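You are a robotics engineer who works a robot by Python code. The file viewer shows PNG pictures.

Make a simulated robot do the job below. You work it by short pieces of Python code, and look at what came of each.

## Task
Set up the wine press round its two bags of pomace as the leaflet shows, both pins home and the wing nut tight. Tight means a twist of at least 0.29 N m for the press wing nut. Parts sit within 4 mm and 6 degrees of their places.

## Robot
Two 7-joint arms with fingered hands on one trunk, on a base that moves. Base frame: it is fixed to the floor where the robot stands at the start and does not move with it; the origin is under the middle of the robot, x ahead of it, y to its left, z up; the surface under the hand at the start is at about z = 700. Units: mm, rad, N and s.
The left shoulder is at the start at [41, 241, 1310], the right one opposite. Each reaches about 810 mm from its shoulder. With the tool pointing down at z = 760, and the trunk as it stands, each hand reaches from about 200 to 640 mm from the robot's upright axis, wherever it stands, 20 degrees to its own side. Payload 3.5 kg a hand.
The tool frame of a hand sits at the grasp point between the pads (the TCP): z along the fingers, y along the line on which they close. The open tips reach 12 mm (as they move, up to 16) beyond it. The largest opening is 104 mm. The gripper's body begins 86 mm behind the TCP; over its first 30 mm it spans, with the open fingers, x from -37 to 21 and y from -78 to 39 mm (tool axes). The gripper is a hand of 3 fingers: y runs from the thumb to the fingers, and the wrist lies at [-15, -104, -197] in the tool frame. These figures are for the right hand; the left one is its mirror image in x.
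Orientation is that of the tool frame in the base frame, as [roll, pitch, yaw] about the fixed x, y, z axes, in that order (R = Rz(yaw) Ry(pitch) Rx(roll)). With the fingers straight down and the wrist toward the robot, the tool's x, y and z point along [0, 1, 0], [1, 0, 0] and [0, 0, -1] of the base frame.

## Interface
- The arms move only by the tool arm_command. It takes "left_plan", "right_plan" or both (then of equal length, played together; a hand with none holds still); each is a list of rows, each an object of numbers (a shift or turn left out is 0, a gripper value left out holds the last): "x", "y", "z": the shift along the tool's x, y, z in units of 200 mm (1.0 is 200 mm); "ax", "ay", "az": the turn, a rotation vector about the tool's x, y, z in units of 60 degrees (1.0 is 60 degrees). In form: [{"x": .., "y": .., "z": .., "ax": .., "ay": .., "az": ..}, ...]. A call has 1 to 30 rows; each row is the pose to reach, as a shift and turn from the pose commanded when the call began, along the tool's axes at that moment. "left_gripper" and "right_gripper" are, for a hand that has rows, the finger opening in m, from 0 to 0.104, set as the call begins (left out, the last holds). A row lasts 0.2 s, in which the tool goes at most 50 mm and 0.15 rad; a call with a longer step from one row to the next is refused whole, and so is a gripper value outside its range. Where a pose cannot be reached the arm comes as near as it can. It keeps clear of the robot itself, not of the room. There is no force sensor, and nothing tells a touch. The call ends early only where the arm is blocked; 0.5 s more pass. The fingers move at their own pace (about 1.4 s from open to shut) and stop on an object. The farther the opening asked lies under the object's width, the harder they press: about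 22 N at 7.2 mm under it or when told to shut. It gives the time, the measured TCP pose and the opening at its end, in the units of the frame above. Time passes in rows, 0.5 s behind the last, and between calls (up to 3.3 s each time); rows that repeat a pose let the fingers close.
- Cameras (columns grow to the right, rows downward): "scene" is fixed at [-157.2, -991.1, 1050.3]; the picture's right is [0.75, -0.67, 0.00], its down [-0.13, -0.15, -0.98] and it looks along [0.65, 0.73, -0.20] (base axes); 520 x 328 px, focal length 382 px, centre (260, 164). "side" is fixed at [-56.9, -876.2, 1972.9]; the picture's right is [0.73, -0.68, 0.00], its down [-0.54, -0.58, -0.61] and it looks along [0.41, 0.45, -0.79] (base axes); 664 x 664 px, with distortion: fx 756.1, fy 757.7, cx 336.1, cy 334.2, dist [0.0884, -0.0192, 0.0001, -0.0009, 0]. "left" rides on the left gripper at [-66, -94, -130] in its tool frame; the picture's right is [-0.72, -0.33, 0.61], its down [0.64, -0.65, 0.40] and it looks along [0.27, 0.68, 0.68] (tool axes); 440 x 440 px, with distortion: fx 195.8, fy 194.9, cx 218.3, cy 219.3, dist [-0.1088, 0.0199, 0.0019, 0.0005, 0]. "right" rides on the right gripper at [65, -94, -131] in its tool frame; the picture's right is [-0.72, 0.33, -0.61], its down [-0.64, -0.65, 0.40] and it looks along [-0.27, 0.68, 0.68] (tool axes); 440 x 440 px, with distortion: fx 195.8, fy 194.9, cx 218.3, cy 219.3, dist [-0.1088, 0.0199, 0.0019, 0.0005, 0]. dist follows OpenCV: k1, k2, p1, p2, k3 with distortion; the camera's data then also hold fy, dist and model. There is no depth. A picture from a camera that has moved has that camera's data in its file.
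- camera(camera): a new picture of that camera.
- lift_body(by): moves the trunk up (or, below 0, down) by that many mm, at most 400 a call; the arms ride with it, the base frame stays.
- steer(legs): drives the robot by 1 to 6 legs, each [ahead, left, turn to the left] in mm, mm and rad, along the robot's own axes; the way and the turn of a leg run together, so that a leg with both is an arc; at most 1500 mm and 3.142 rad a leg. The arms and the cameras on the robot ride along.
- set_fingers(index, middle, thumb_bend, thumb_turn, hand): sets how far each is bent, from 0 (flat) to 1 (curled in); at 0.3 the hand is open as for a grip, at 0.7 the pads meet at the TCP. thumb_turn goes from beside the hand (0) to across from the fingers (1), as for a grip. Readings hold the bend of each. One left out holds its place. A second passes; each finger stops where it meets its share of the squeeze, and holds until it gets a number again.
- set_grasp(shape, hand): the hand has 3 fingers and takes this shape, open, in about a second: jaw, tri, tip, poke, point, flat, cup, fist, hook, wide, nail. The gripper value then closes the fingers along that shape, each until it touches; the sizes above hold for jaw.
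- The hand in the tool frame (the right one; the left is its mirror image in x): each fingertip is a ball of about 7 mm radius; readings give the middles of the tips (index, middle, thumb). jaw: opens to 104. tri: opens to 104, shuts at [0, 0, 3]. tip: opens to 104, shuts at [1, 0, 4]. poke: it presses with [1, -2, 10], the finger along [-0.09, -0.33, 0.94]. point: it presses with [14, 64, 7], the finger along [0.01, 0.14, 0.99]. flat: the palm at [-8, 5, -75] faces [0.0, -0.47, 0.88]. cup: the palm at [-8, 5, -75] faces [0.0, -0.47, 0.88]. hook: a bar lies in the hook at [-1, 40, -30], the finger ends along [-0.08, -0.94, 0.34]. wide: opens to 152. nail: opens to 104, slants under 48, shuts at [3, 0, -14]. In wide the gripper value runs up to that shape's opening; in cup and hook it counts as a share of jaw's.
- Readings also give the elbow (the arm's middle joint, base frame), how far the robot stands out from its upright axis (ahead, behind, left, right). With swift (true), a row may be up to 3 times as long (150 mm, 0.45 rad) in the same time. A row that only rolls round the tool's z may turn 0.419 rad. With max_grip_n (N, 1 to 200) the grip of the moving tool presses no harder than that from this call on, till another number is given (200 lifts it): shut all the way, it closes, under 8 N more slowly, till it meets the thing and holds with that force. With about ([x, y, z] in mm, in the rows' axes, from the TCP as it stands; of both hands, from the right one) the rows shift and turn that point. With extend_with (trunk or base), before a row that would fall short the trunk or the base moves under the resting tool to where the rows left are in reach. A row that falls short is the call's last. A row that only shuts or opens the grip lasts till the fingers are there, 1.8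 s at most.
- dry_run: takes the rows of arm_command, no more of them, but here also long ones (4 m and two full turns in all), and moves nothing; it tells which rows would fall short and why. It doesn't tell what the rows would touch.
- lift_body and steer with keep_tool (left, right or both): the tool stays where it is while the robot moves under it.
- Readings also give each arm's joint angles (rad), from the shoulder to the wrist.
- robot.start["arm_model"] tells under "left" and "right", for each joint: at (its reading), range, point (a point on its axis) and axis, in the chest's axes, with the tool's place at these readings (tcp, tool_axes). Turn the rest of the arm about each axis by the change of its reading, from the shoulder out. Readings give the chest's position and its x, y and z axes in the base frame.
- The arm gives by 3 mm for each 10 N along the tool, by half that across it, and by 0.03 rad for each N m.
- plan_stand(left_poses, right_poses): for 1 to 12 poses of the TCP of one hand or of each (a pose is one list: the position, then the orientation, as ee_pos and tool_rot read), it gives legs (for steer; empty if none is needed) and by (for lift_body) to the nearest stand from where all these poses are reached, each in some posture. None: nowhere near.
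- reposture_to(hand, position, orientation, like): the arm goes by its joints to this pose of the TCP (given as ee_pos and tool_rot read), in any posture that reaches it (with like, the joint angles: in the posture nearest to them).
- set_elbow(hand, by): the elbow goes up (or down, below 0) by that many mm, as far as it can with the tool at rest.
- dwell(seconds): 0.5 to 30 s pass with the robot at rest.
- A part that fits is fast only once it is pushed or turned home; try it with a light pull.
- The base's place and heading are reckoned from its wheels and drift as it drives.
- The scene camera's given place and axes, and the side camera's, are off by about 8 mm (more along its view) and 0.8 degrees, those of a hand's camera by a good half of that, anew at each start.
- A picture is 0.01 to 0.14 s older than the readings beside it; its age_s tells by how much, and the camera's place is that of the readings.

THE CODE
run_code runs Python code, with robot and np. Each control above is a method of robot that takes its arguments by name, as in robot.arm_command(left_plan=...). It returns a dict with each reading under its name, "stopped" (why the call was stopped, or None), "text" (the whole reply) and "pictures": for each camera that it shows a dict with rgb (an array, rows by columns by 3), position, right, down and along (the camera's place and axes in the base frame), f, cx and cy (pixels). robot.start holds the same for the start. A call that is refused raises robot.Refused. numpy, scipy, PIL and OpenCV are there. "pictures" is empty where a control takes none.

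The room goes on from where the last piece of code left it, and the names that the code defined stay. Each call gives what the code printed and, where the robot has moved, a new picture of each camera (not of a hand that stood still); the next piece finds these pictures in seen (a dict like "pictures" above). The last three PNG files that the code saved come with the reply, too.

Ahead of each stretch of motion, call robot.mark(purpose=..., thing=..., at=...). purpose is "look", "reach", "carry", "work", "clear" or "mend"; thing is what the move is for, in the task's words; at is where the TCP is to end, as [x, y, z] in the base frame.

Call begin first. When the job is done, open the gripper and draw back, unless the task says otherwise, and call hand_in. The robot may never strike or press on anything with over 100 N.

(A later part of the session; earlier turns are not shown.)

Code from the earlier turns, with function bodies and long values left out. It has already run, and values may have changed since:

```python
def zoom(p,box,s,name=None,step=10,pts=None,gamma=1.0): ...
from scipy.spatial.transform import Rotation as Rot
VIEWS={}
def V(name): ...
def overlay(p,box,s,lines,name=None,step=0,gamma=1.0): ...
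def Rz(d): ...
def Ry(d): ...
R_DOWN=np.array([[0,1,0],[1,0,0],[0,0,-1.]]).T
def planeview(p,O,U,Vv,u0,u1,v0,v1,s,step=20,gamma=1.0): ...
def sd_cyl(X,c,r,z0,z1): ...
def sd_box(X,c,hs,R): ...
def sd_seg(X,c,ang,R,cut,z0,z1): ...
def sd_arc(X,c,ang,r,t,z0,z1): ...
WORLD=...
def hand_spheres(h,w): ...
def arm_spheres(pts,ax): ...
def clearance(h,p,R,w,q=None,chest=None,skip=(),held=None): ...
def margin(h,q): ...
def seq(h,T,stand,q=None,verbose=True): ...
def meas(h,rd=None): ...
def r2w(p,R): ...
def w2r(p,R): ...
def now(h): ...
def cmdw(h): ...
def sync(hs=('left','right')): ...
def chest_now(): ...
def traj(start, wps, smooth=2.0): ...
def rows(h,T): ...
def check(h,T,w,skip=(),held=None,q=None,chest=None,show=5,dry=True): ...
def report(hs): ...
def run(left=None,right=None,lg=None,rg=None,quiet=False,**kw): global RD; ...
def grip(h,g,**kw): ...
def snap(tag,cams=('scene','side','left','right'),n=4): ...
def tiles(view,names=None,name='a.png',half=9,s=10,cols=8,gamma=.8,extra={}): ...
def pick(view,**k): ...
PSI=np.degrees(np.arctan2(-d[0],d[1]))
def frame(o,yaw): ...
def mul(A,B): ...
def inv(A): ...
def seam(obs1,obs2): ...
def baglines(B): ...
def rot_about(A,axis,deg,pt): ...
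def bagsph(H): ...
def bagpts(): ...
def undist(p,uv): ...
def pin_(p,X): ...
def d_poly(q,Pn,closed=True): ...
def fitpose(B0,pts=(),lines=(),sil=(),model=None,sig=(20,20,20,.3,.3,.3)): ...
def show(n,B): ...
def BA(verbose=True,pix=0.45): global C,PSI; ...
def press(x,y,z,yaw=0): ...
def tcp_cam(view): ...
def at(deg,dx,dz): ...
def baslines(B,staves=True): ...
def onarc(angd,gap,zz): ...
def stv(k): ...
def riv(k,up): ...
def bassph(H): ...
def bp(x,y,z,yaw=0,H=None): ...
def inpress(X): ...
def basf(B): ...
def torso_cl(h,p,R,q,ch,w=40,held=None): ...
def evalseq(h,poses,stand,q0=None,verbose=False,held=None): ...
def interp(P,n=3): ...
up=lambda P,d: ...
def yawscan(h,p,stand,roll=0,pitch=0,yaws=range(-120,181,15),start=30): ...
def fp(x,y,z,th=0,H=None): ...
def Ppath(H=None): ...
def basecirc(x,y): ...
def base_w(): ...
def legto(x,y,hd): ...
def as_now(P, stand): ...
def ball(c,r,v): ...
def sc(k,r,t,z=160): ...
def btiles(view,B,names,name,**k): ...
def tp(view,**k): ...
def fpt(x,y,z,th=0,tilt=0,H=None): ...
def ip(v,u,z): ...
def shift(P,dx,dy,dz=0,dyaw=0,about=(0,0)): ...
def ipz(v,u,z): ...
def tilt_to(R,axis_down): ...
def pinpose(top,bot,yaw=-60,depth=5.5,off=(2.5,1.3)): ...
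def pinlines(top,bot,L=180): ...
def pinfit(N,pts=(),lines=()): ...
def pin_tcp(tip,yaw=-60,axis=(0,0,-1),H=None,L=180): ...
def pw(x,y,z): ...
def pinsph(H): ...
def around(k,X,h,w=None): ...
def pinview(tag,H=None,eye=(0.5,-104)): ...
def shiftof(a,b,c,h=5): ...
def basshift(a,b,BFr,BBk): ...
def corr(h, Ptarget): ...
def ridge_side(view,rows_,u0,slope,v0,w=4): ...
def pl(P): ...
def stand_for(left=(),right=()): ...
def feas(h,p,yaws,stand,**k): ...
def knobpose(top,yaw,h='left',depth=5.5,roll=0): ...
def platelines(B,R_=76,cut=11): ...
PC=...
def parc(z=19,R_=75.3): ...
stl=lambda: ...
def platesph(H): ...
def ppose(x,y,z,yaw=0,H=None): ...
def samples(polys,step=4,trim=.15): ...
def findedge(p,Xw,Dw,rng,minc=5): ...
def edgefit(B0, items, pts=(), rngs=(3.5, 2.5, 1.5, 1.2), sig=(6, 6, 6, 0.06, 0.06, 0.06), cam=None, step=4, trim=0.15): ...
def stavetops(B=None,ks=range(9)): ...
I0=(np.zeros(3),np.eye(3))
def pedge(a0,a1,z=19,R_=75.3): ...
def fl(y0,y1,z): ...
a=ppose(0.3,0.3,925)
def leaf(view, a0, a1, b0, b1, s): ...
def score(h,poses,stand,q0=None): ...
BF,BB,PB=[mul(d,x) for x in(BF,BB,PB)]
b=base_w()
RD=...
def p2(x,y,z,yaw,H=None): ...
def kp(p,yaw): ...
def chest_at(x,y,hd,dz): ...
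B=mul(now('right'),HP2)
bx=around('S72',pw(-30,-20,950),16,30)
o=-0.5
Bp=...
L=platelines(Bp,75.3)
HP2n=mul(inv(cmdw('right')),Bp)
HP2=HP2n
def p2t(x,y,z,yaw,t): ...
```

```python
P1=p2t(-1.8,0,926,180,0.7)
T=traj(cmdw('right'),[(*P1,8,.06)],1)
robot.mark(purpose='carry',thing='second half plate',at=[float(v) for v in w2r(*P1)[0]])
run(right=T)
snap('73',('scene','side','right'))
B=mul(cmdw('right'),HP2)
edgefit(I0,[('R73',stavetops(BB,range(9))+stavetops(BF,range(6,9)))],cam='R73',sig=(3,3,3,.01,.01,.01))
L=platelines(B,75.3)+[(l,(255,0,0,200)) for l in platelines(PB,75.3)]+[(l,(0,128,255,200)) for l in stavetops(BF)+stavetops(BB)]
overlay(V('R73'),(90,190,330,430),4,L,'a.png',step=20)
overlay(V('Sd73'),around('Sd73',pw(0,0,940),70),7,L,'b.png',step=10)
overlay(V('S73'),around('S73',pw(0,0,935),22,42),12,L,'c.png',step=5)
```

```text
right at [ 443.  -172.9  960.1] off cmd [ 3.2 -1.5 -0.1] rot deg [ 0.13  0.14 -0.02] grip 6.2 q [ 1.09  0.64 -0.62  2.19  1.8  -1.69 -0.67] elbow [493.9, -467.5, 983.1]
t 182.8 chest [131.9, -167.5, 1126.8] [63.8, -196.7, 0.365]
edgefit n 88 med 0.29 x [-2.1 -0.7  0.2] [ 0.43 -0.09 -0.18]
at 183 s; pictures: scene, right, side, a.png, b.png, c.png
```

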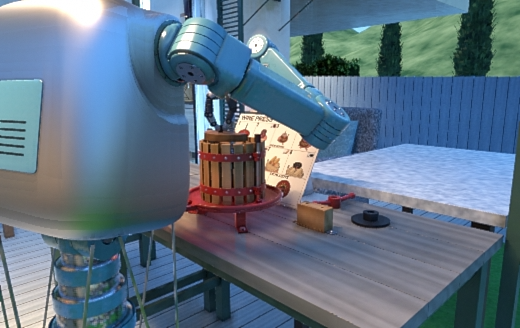

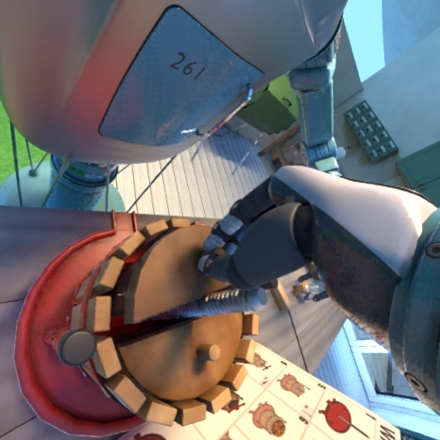

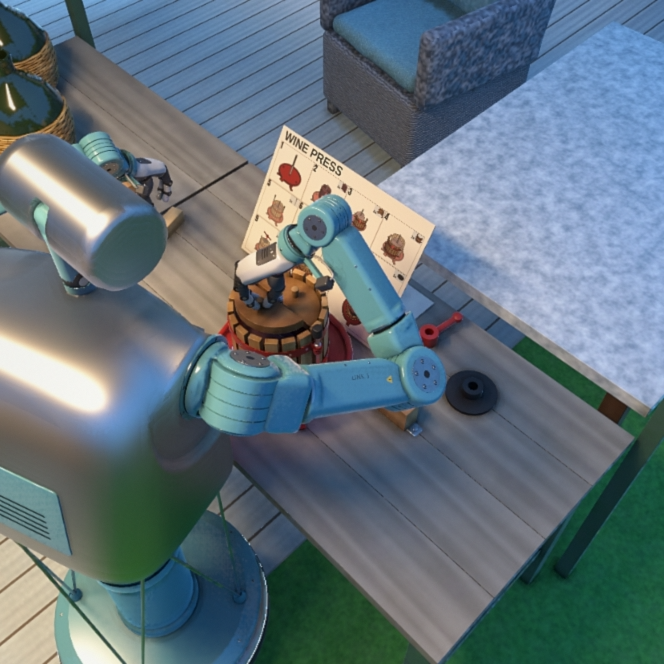

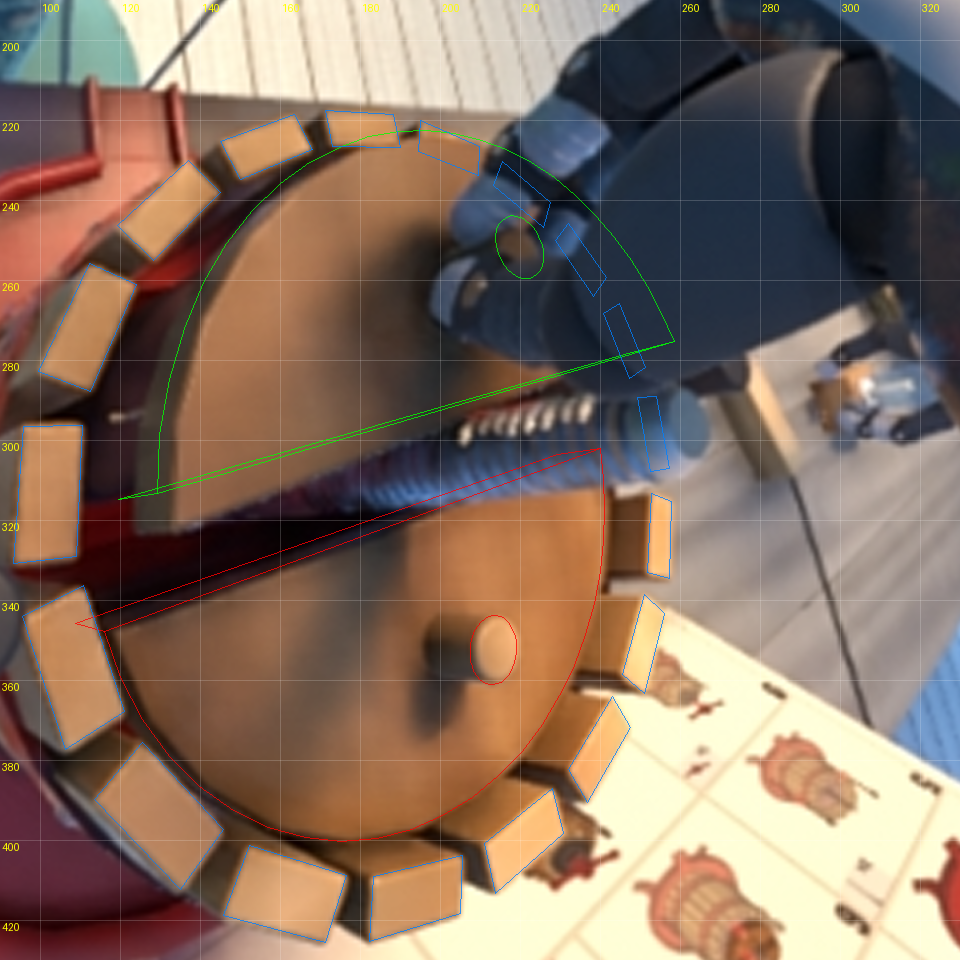

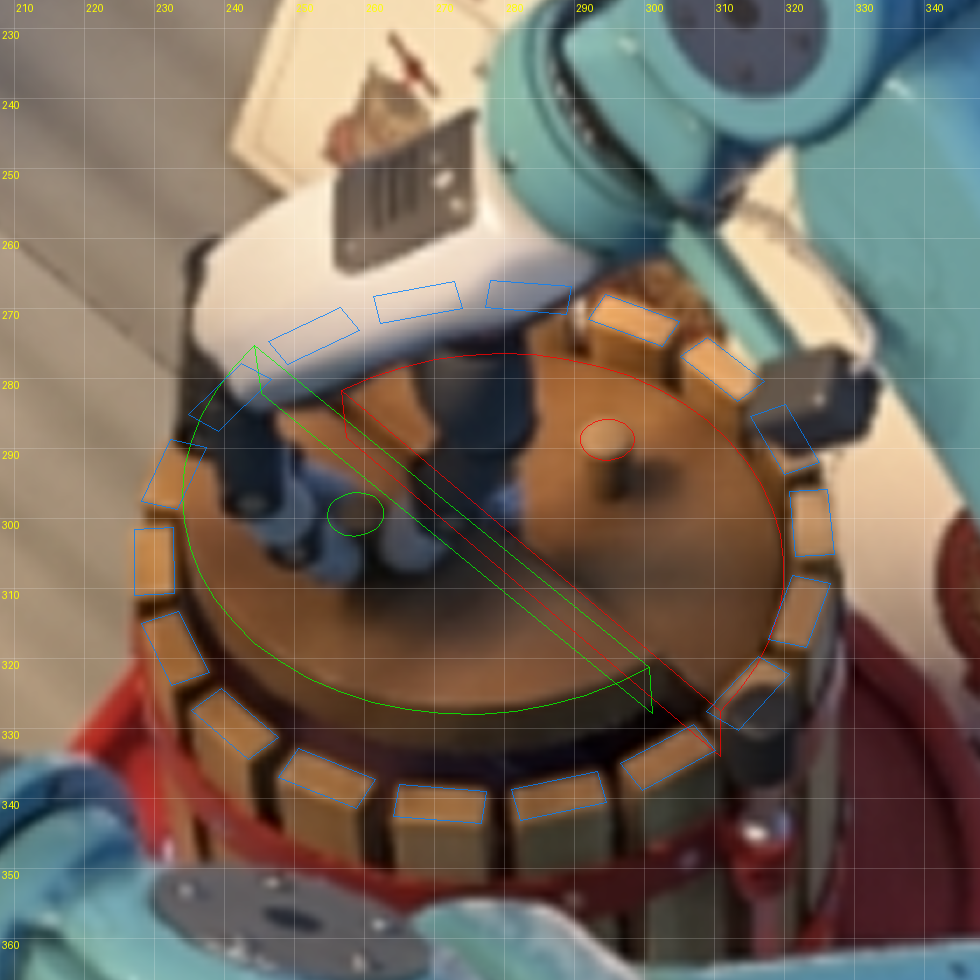

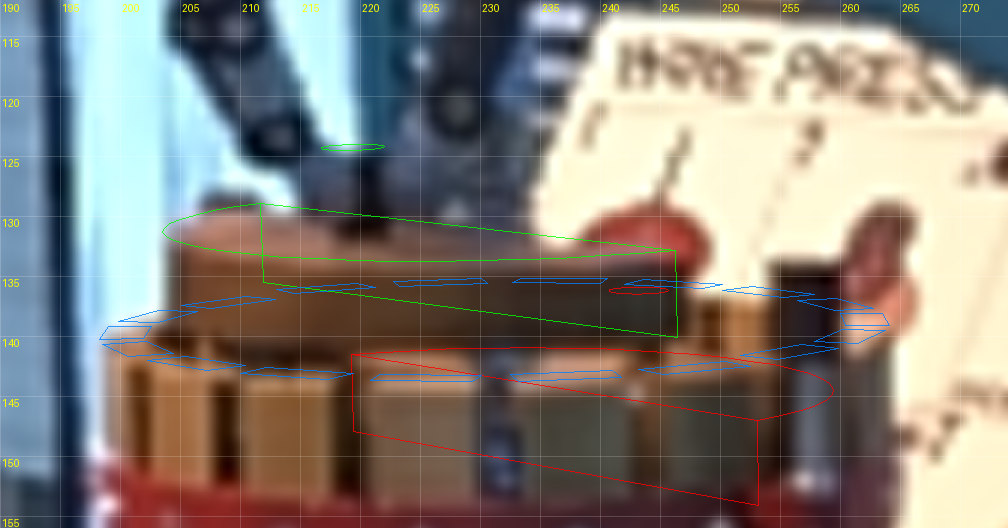

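```python
zoom(V('R73'),(105,210,245,340),7,step=10,gamma=.7).save('a.png')
zoom(V('Sd73'),(225,275,315,345),11,step=5,gamma=.7).save('b.png')
zoom(V('S73'),(198,120,258,148),16,step=5,gamma=.7).save('c.png')
```

```text
at 183 s; pictures: a.png, b.png, c.png
```

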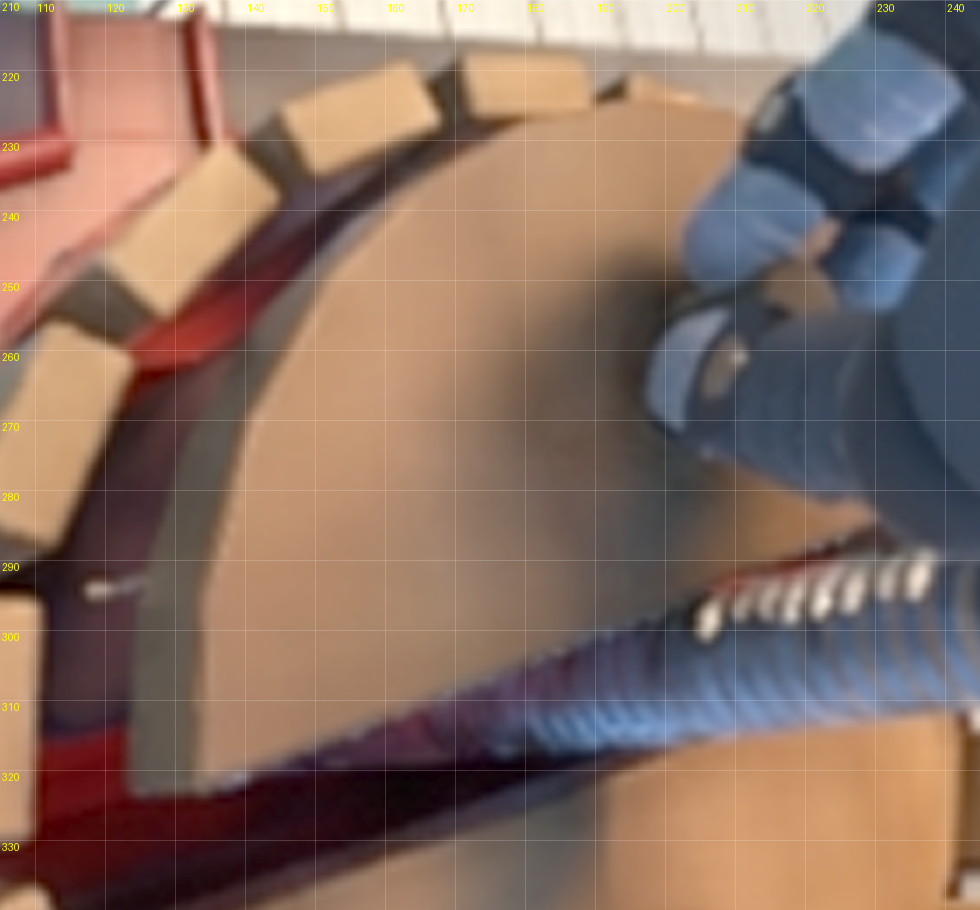

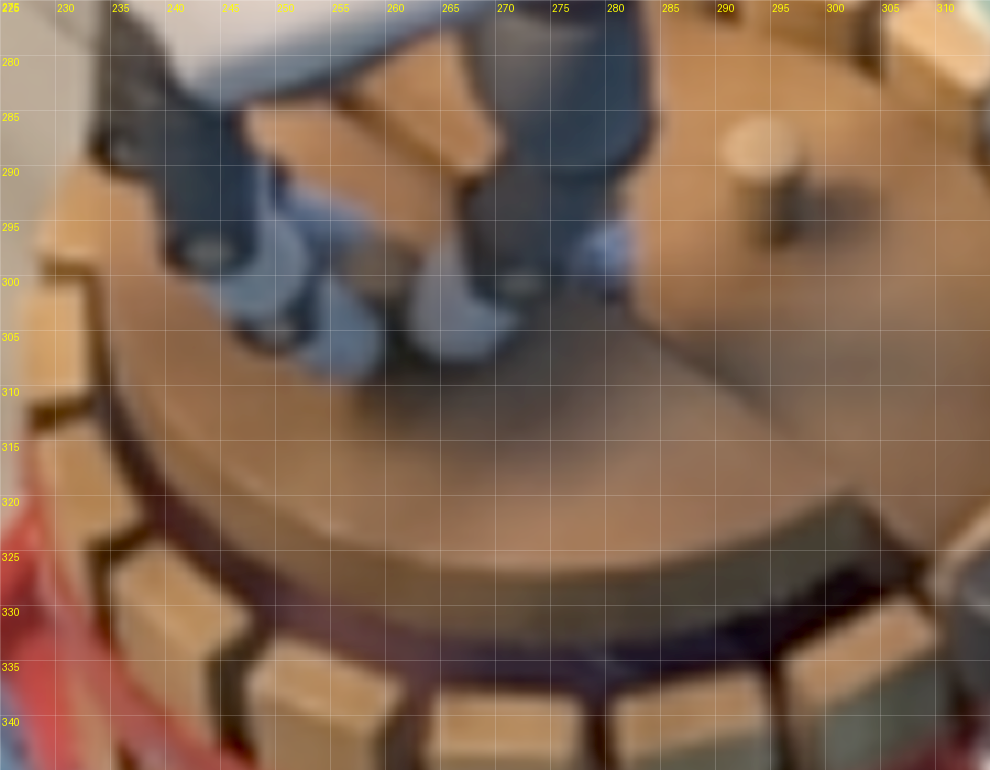

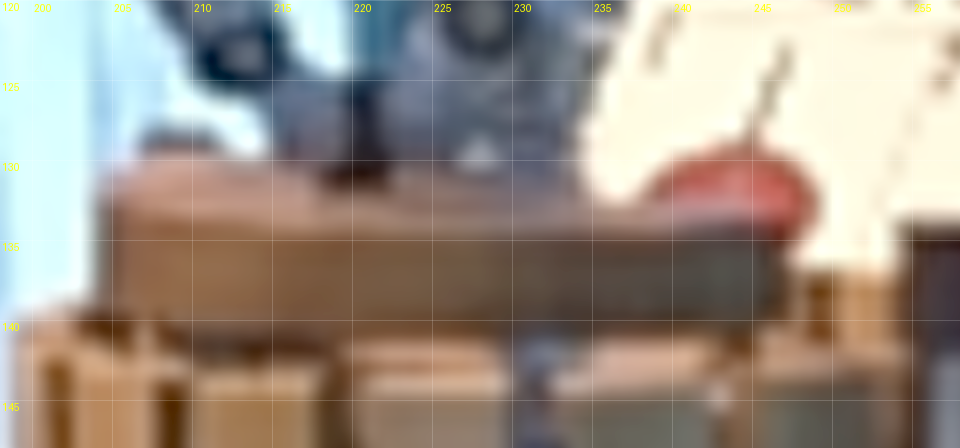

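```python
o=-0.4
Bp=fitpose(B,pts=[('R73',PC['Bt'],(133,323.2)),('R73',PC['Bb'],(123.3,323.7)),('Sd73',PC['Bt'],(302.5,319.7))],
  lines=[('R73',fl(-74,74,19),[(160,312.3),(180,304.3),(210,292),(227,285.5)]),('R73',pedge(-81,81),[(133.3,300),(140,271.5),(151,250),(164,237),(180,227),(200,224)]),('Sd73',pedge(-81,81),[(290,324.3),(275,327),(260,324.7),(245,317.5),(234.3,303)]),('Sd73',fl(-74,74,19),[(258,286.3),(265,291.3)]),('Sd73',pedge(0,81,0),[(290,331.5),(275,333.7),(260,331.5)]),
  ('S73',pedge(-81,81),[(210,133.2+o),(220,134.2+o),(235,134.5+o),(245,133.7+o),(208,129.5+o)]),('S73',pedge(-20,81,0),[(228,141.2+o),(240,140.8+o)])],sig=(5,5,5,.05,.05,.3))
print(inpress(Bp[0]),Rot.from_matrix(Rz(-PSI)@Bp[1]).as_euler('xyz',degrees=True),'knob fit',inpress(Bp[1]@PC['K']+Bp[0]),'pred',inpress(B[1]@PC['K']+B[0]))
overlay(V('R73'),(90,190,330,430),4,platelines(Bp,75.3),'a.png')
print(inpress(now('right')[0]),inpress(cmdw('right')[0]))
```

```text
res [ 0.  -0.3  0.1 -0.3  0.3 -0.7  0.2  0.3  0.5 -0.1  0.1 -0.2  0.3 -0.4  0.1 -0.1 -0.5 -0.  -0.3  0.1  0.5 -0.4 -0.5 -0.   0.1  0.1 -0.1  0.1  0.4  0.2 -0.2
 -0.4 -0.4]
[ -0.549   2.583 926.441] [  -0.885    0.858 -176.091] knob fit [-40.994  -0.785 964.832] pred [-42.273  -0.    964.508]
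[-39.991  -2.442 960.1  ] [-43.182  -0.892 960.246]
at 183 s; pictures: a.png
```

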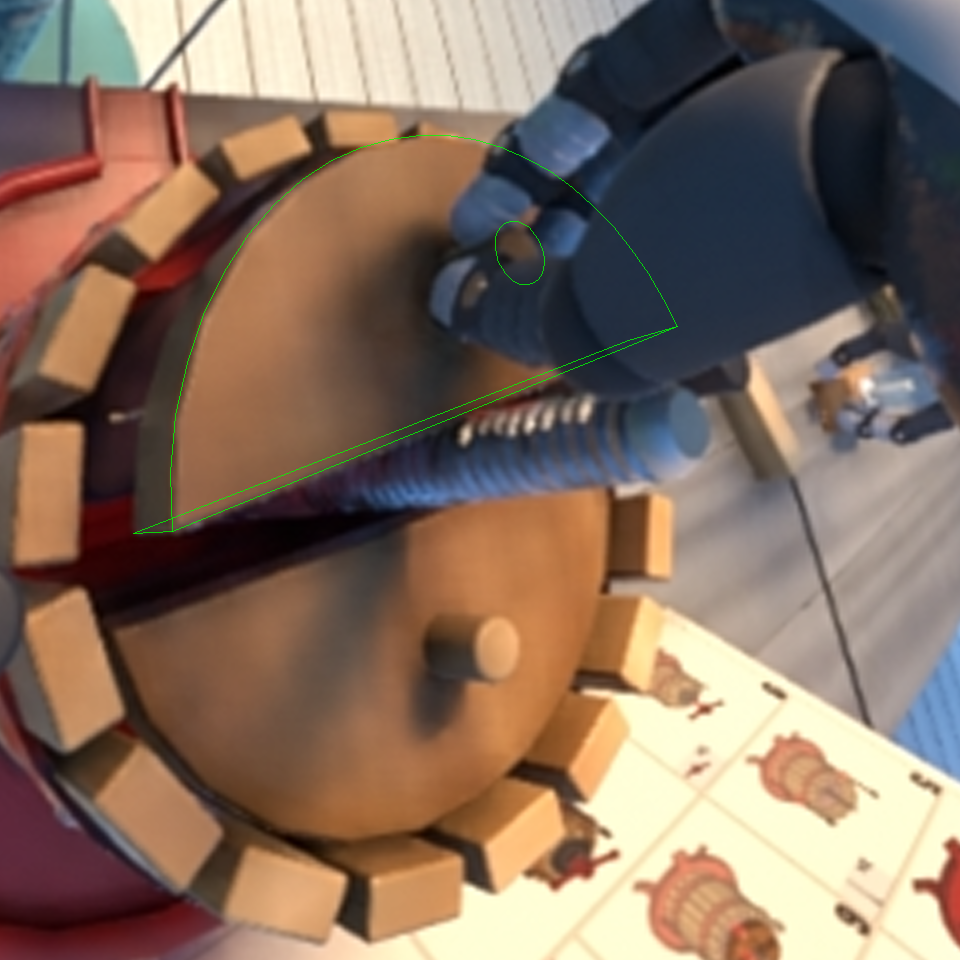

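```python
snap('73b',('right',))
a=VIEWS['R73']['rgb'].astype(float);b=VIEWS['R73b']['rgb'].astype(float)
print(np.abs(a-b)[220:330,120:240].mean(),np.abs(a-b)[300:330,120:160].max())
zoom(V('R73b'),(105,210,245,340),7,step=10,gamma=.7).save('a.png')
```

```text
Traceback (most recent call last):
  File "code189", line 2, in <module>
    a=VIEWS['R73']['rgb'].astype(float);b=VIEWS['R73b']['rgb'].astype(float)
      ~~~~~~~~~~~~^^^^^^^
KeyError: 'rgb'
at 183 s; pictures: none, as the robot has not moved
```

```python
print(VIEWS['R73'].keys())
overlay(V('R73b'),(105,210,245,340),7,platelines(Bp,75.3),'a.png',step=10,gamma=.7)
```

```text
dict_keys(['p', 'cam', 'stand', 'tp', 'tR', 'base'])
at 183 s; pictures: a.png
```

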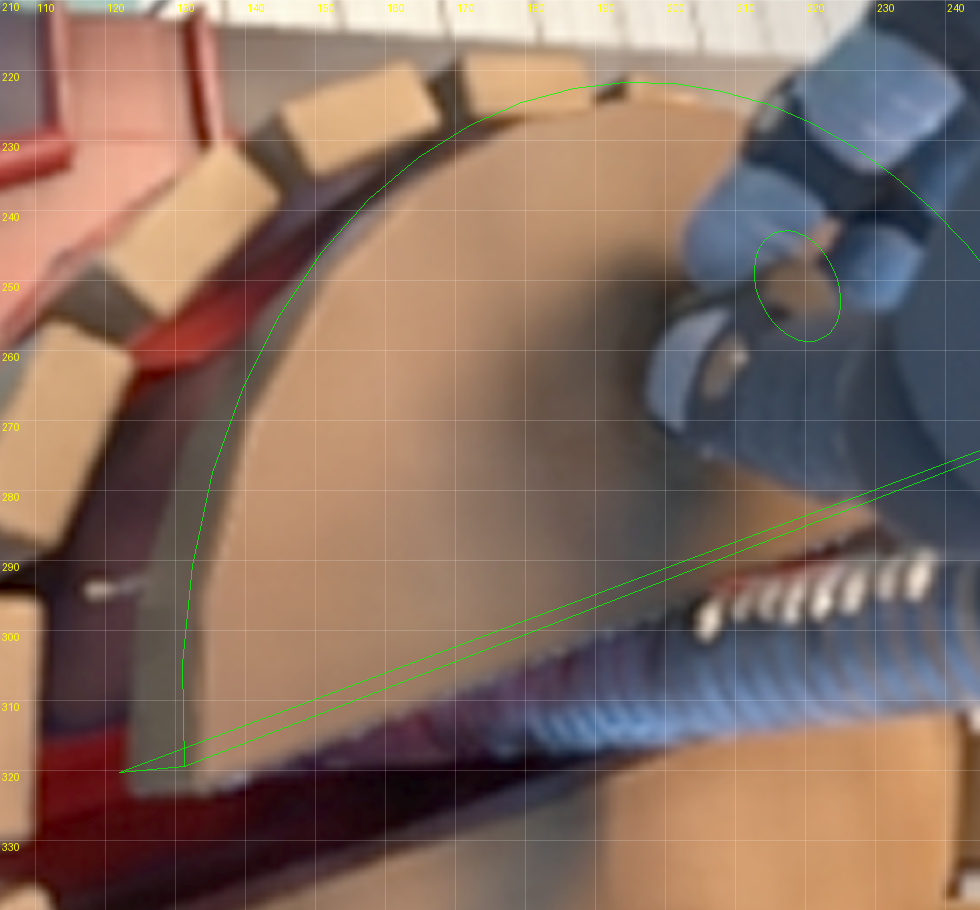

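```python
HP2=mul(inv(cmdw('right')),Bp)
P1=p2t(-1.3,0,923,180.5,0.7);P2=p2t(-1.3,0,893,180.5,0.7)
T=traj(cmdw('right'),[(*P1,8,.025),(*P2,10)],1)
check('right',T,8,skip=('bagF','bagB'),held=platesph(HP2),dry=False,show=6)
robot.mark(purpose='carry',thing='second half plate',at=[float(v) for v in w2r(*P2)[0]])
run(right=T)
snap('74',('scene','side','right'))
B=mul(cmdw('right'),HP2)
edgefit(I0,[('R74',stavetops(BB,range(9))+stavetops(BF,range(5,9)))],cam='R74',sig=(3,3,3,.01,.01,.01))
L=platelines(B,75.3)+[(l,(255,0,0,200)) for l in platelines(PB,75.3)]+[(l,(0,128,255,200)) for l in stavetops(BF)+stavetops(BB)]
overlay(V('R74'),(60,170,320,430),4,L,'a.png',step=20,gamma=.7)
overlay(V('Sd74'),around('Sd74',pw(0,0,920),60),8,L,'b.png',step=10,gamma=.7)
```

```text
right 7 rows; ik err 0.0 margin 0.29 q [ 1.21  0.82 -0.92  2.22  1.79 -1.42 -0.7 ] [('held-spindle', 3, 0), ('held-basR', 5, 4), ('held-basB', 9, 3), ('fingers-spindle', 13, 6), ('fingers-basR', 17, 6), ('hand-spindle', 18, 6)]
right at [ 441.1 -171.1  926.2] off cmd [ 2.1 -0.  -0.7] rot deg [0.06 0.17 0.1 ] grip 5.3 q [ 1.    0.67 -0.65  2.22  1.7  -1.64 -0.68] elbow [478.3, -479.6, 966.6]
t 184.5 chest [132.0, -167.6, 1126.7] [63.8, -196.7, 0.365]
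edgefit n 98 med 0.3 x [-0.6  0.2  1. ] [0.77 0.03 0.08]
at 185 s; pictures: scene, right, side, a.png, b.png
```

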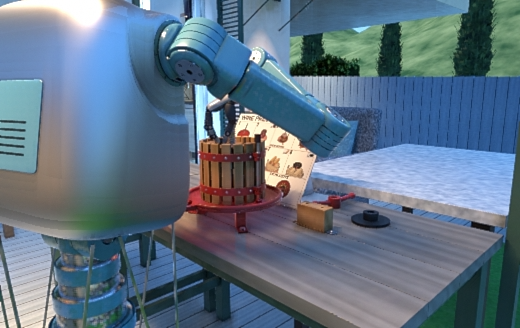

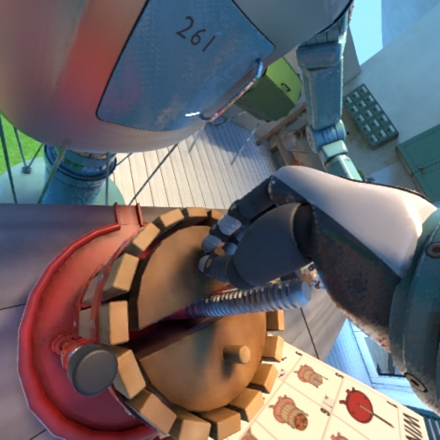

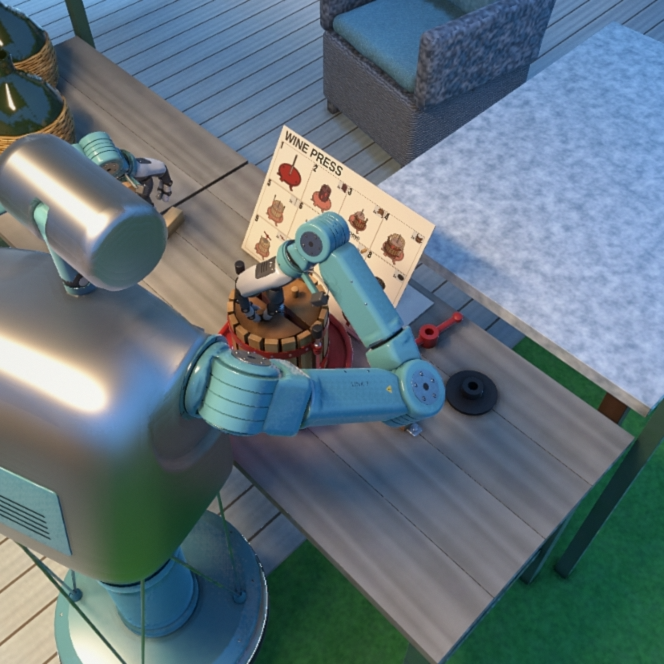

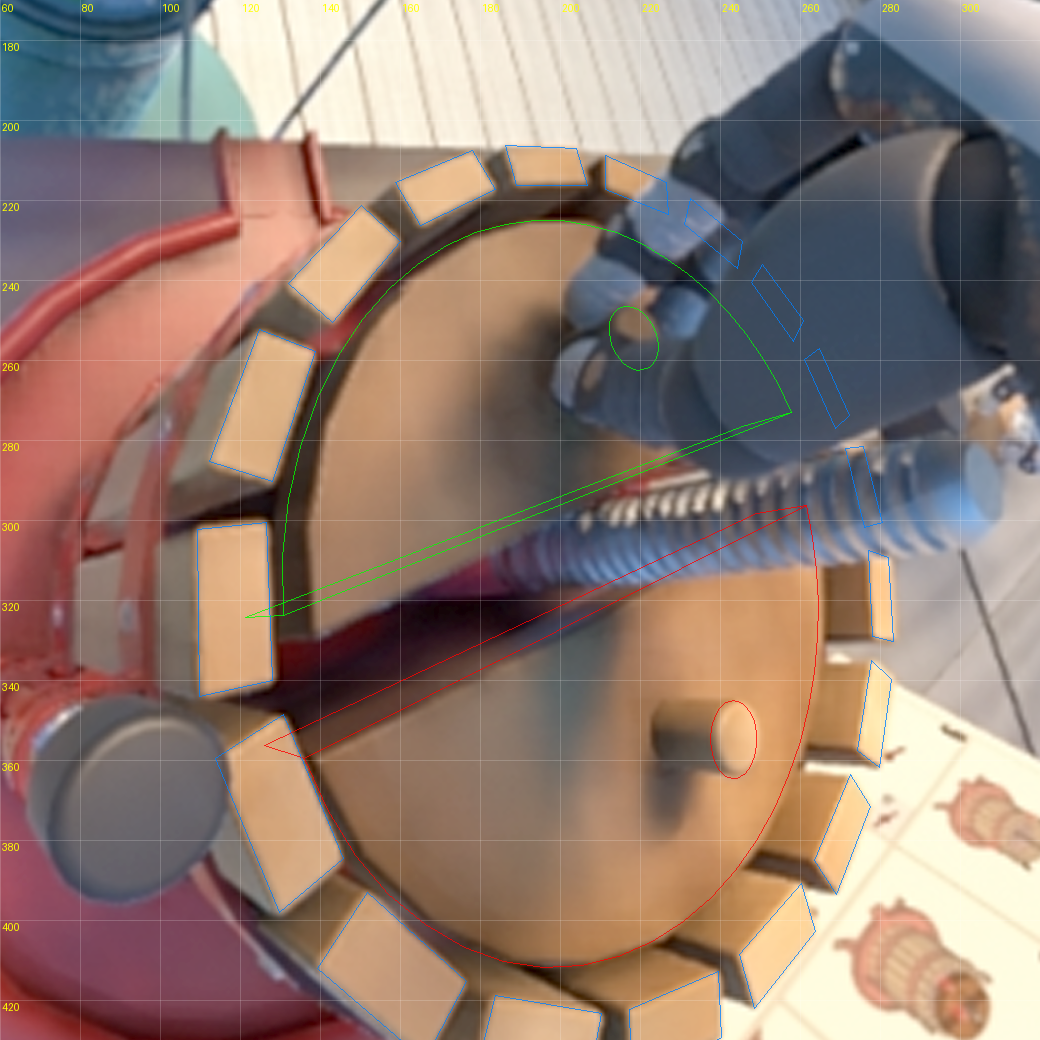

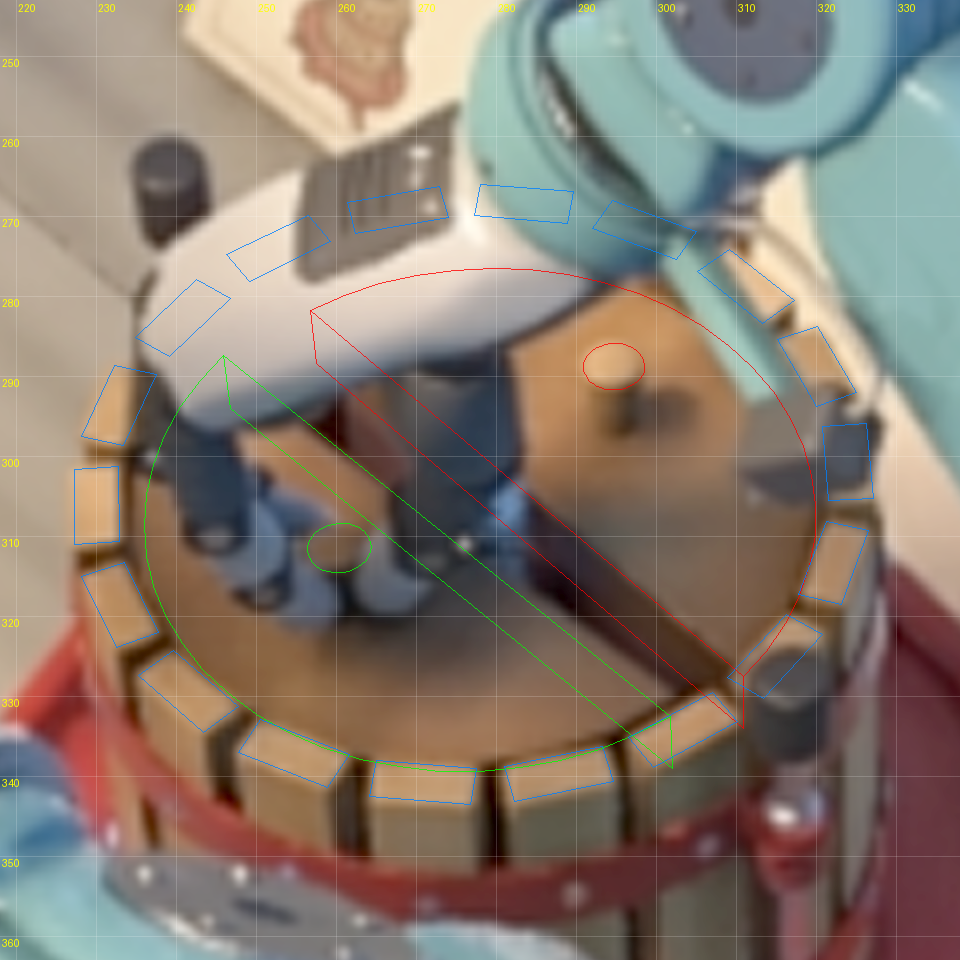

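```python
zoom(V('R74'),(115,210,245,345),7,step=10,gamma=.7).save('a.png')
zoom(V('Sd74'),(230,285,315,345),11,step=5,gamma=.7).save('b.png')
print(RD['right_fingertips'],RD['right_grip_width'])
```

```text
[[6.9, 7.1, 4.2], [-12.7, 8.9, 2.8], [-1.6, -9.5, 2.4]] 5.3
at 185 s; pictures: a.png, b.png
```

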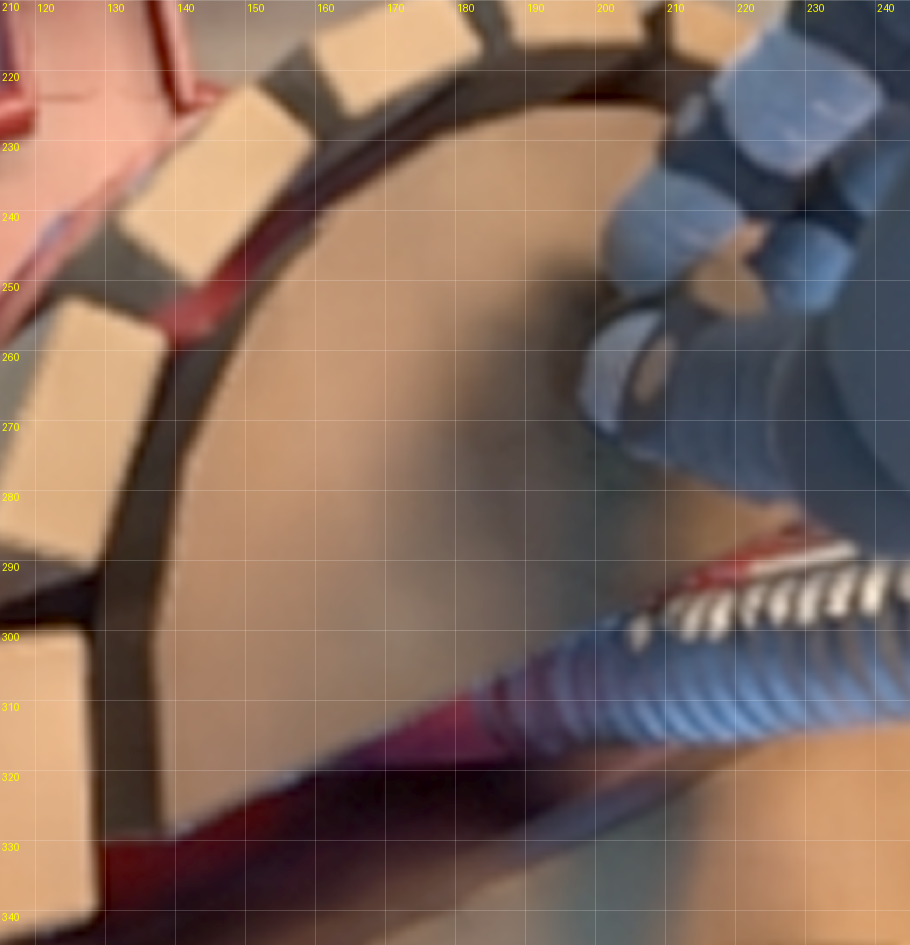

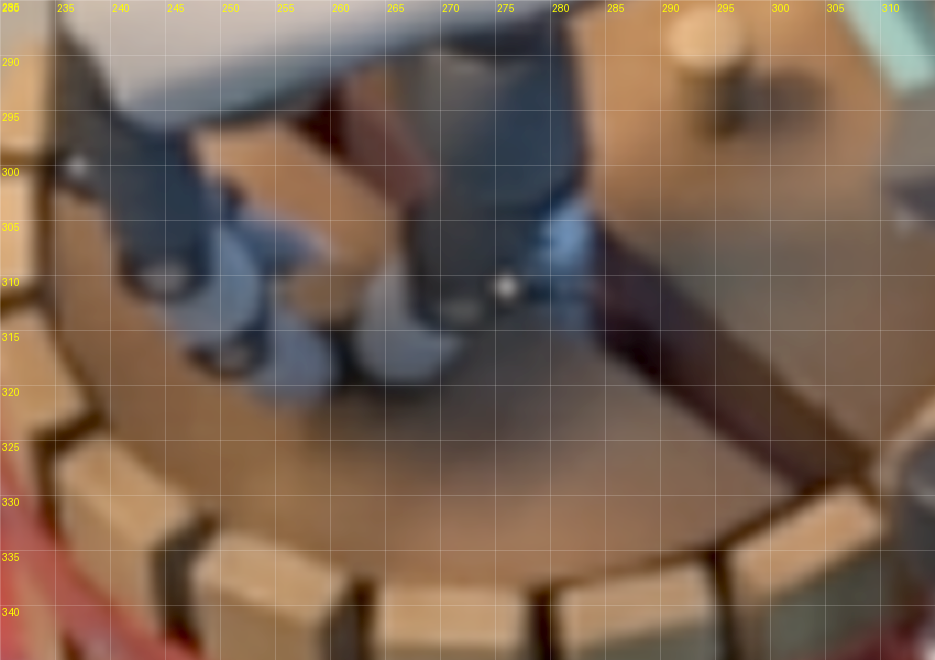

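```python
Bp=fitpose(B,pts=[('R74',PC['Bt'],(138.3,329.8)),('Sd74',PC['K'],(259.7,311.3))],
  lines=[('R74',fl(-74,74,19),[(160,319),(180,309),(210,293),(227,284.3)]),('R74',pedge(-81,81),[(137,302),(141.3,277),(152,253),(164,238),(180,228),(200,224.7)]),('Sd74',pedge(-81,81),[(275,337.5),(236,314),(234,305)]),('Sd74',fl(-74,74,19),[(257,297.5),(265,303),(288,319.6),(300,328.3)])],sig=(5,5,3,.04,.04,.3))
print(inpress(Bp[0]),Rot.from_matrix(Rz(-PSI)@Bp[1]).as_euler('xyz',degrees=True),'knob fit',inpress(Bp[1]@PC['K']+Bp[0]),'pred',inpress(B[1]@PC['K']+B[0]))
overlay(V('R74'),(90,190,330,430),4,platelines(Bp,75.3),'a.png',gamma=.7)
overlay(V('Sd74'),(230,275,325,345),10,platelines(Bp,75.3),'b.png',gamma=.7)
```

```text
res [ 0.  -0.1  0.  -0.2 -0.  -0.1  0.4  0.2 -0.1 -0.1  0.   0.4  0.1 -0.4 -0.6 -0.6  0.6 -0.4 -0.4  0.1  0.4]
[ -1.58    3.475 894.841] [   0.322    1.745 -175.482] knob fit [-42.638   0.451 932.605] pred [-41.772  -0.353 931.508]
at 185 s; pictures: a.png, b.png
```

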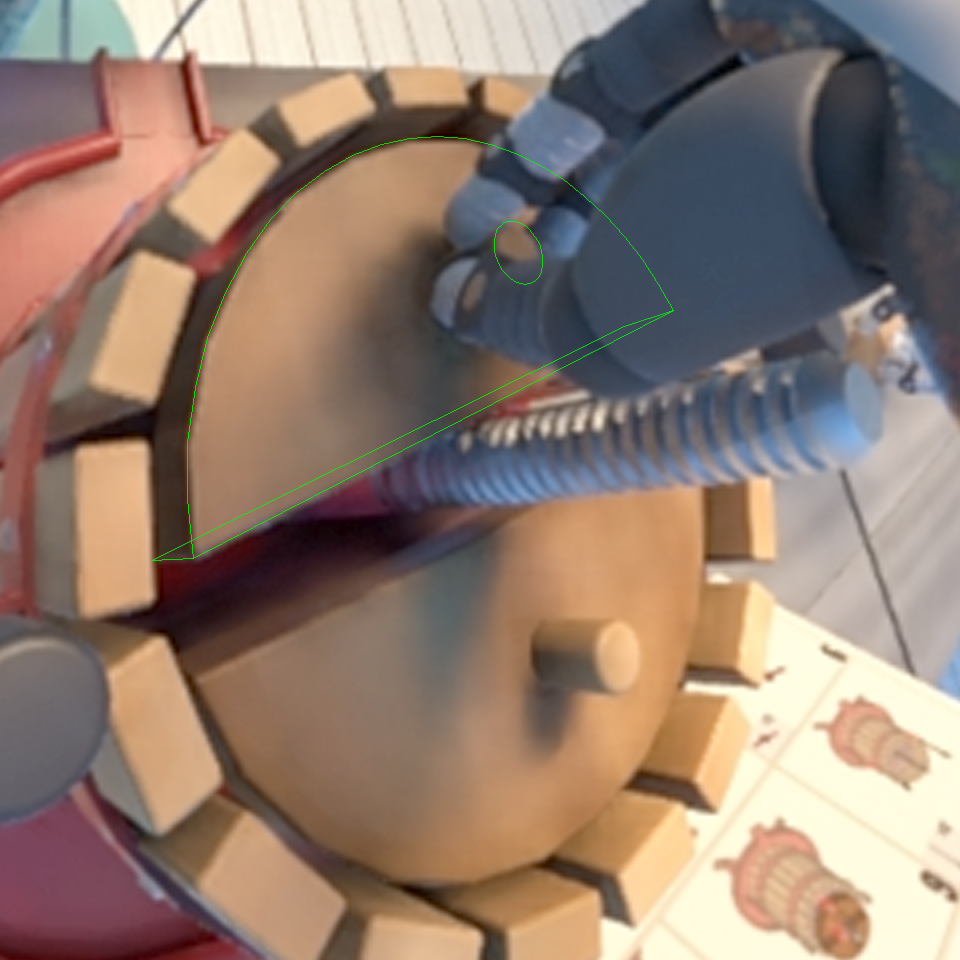

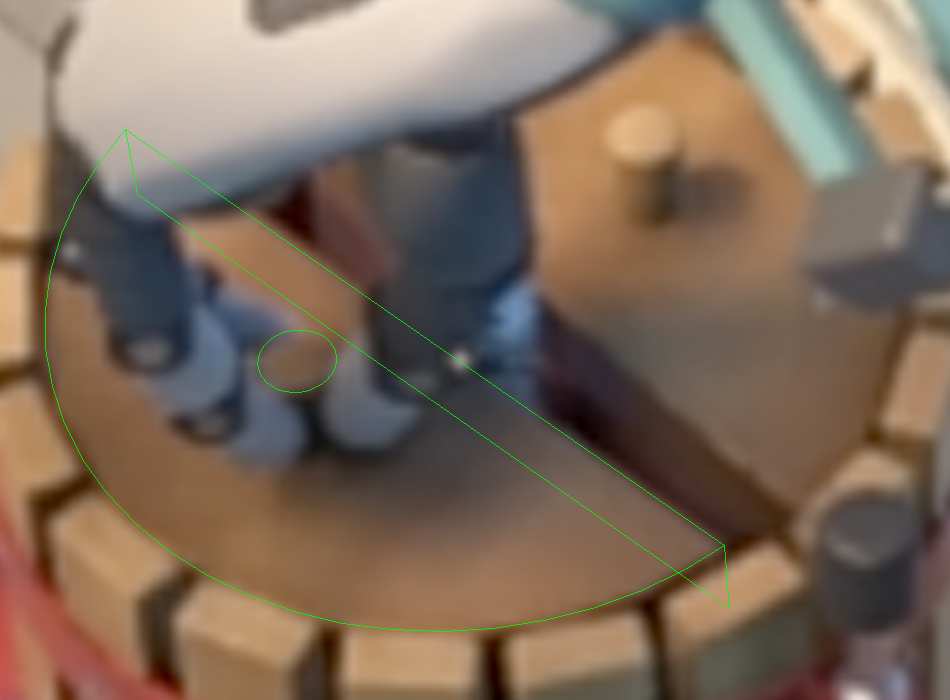

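```python
HP2=mul(inv(cmdw('right')),Bp)
P2=p2t(-0.6,-1.3,886.5,178,0.8)
print(inpress(P2[0]),inpress(cmdw('right')[0]))
T=traj(cmdw('right'),[(*P2,4,.04)],1)
check('right',T,8,skip=('bagF','bagB'),held=platesph(HP2),dry=False,show=6)
robot.mark(purpose='carry',thing='second half plate',at=[float(v) for v in w2r(*P2)[0]])
run(right=T)
snap('75',('scene','side','right'))
B=mul(cmdw('right'),HP2)
edgefit(I0,[('R75',stavetops(BB,range(9))+stavetops(BF,range(5,9)))],cam='R75',sig=(3,3,3,.01,.01,.01))
L=platelines(B,75.3)+[(l,(255,0,0,200)) for l in platelines(PB,75.3)]+[(l,(0,128,255,200)) for l in stavetops(BF)+stavetops(BB)]
overlay(V('R75'),(60,170,320,430),4,L,'a.png',step=20,gamma=.7)
zoom(V('R75'),(115,210,245,345),7,step=10,gamma=.7).save('b.png')
zoom(V('Sd75'),(230,285,315,345),11,step=5,gamma=.7).save('c.png')
```

```text
[-42.633  -0.544 919.28 ] [-43.975  -0.4   926.928]
right 4 rows; ik err 0.0 margin 0.26 q [ 1.08  0.8  -0.8   2.26  1.7  -1.44 -0.6 ] [('held-basR', 2, 0), ('held-spindle', 3, 3), ('held-basB', 8, 3), ('hand-spindle', 9, 3), ('fingers-spindle', 14, 0), ('fingers-basR', 15, 3)]
right at [ 442.7 -171.8  919.3] off cmd [ 2.4 -0.7  0. ] rot deg [-0.07  0.02 -0.  ] grip 5.4 q [ 0.96  0.7  -0.64  2.25  1.65 -1.58 -0.6 ] elbow [470.8, -487.7, 965.6]
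t 185.6 chest [131.9, -167.4, 1126.8] [63.8, -196.7, 0.365]
edgefit n 93 med 0.33 x [-0.7 -1.2 -0.1] [ 0.23 -0.43 -0.05]
at 186 s; pictures: scene, right, side, a.png, b.png, c.png
```

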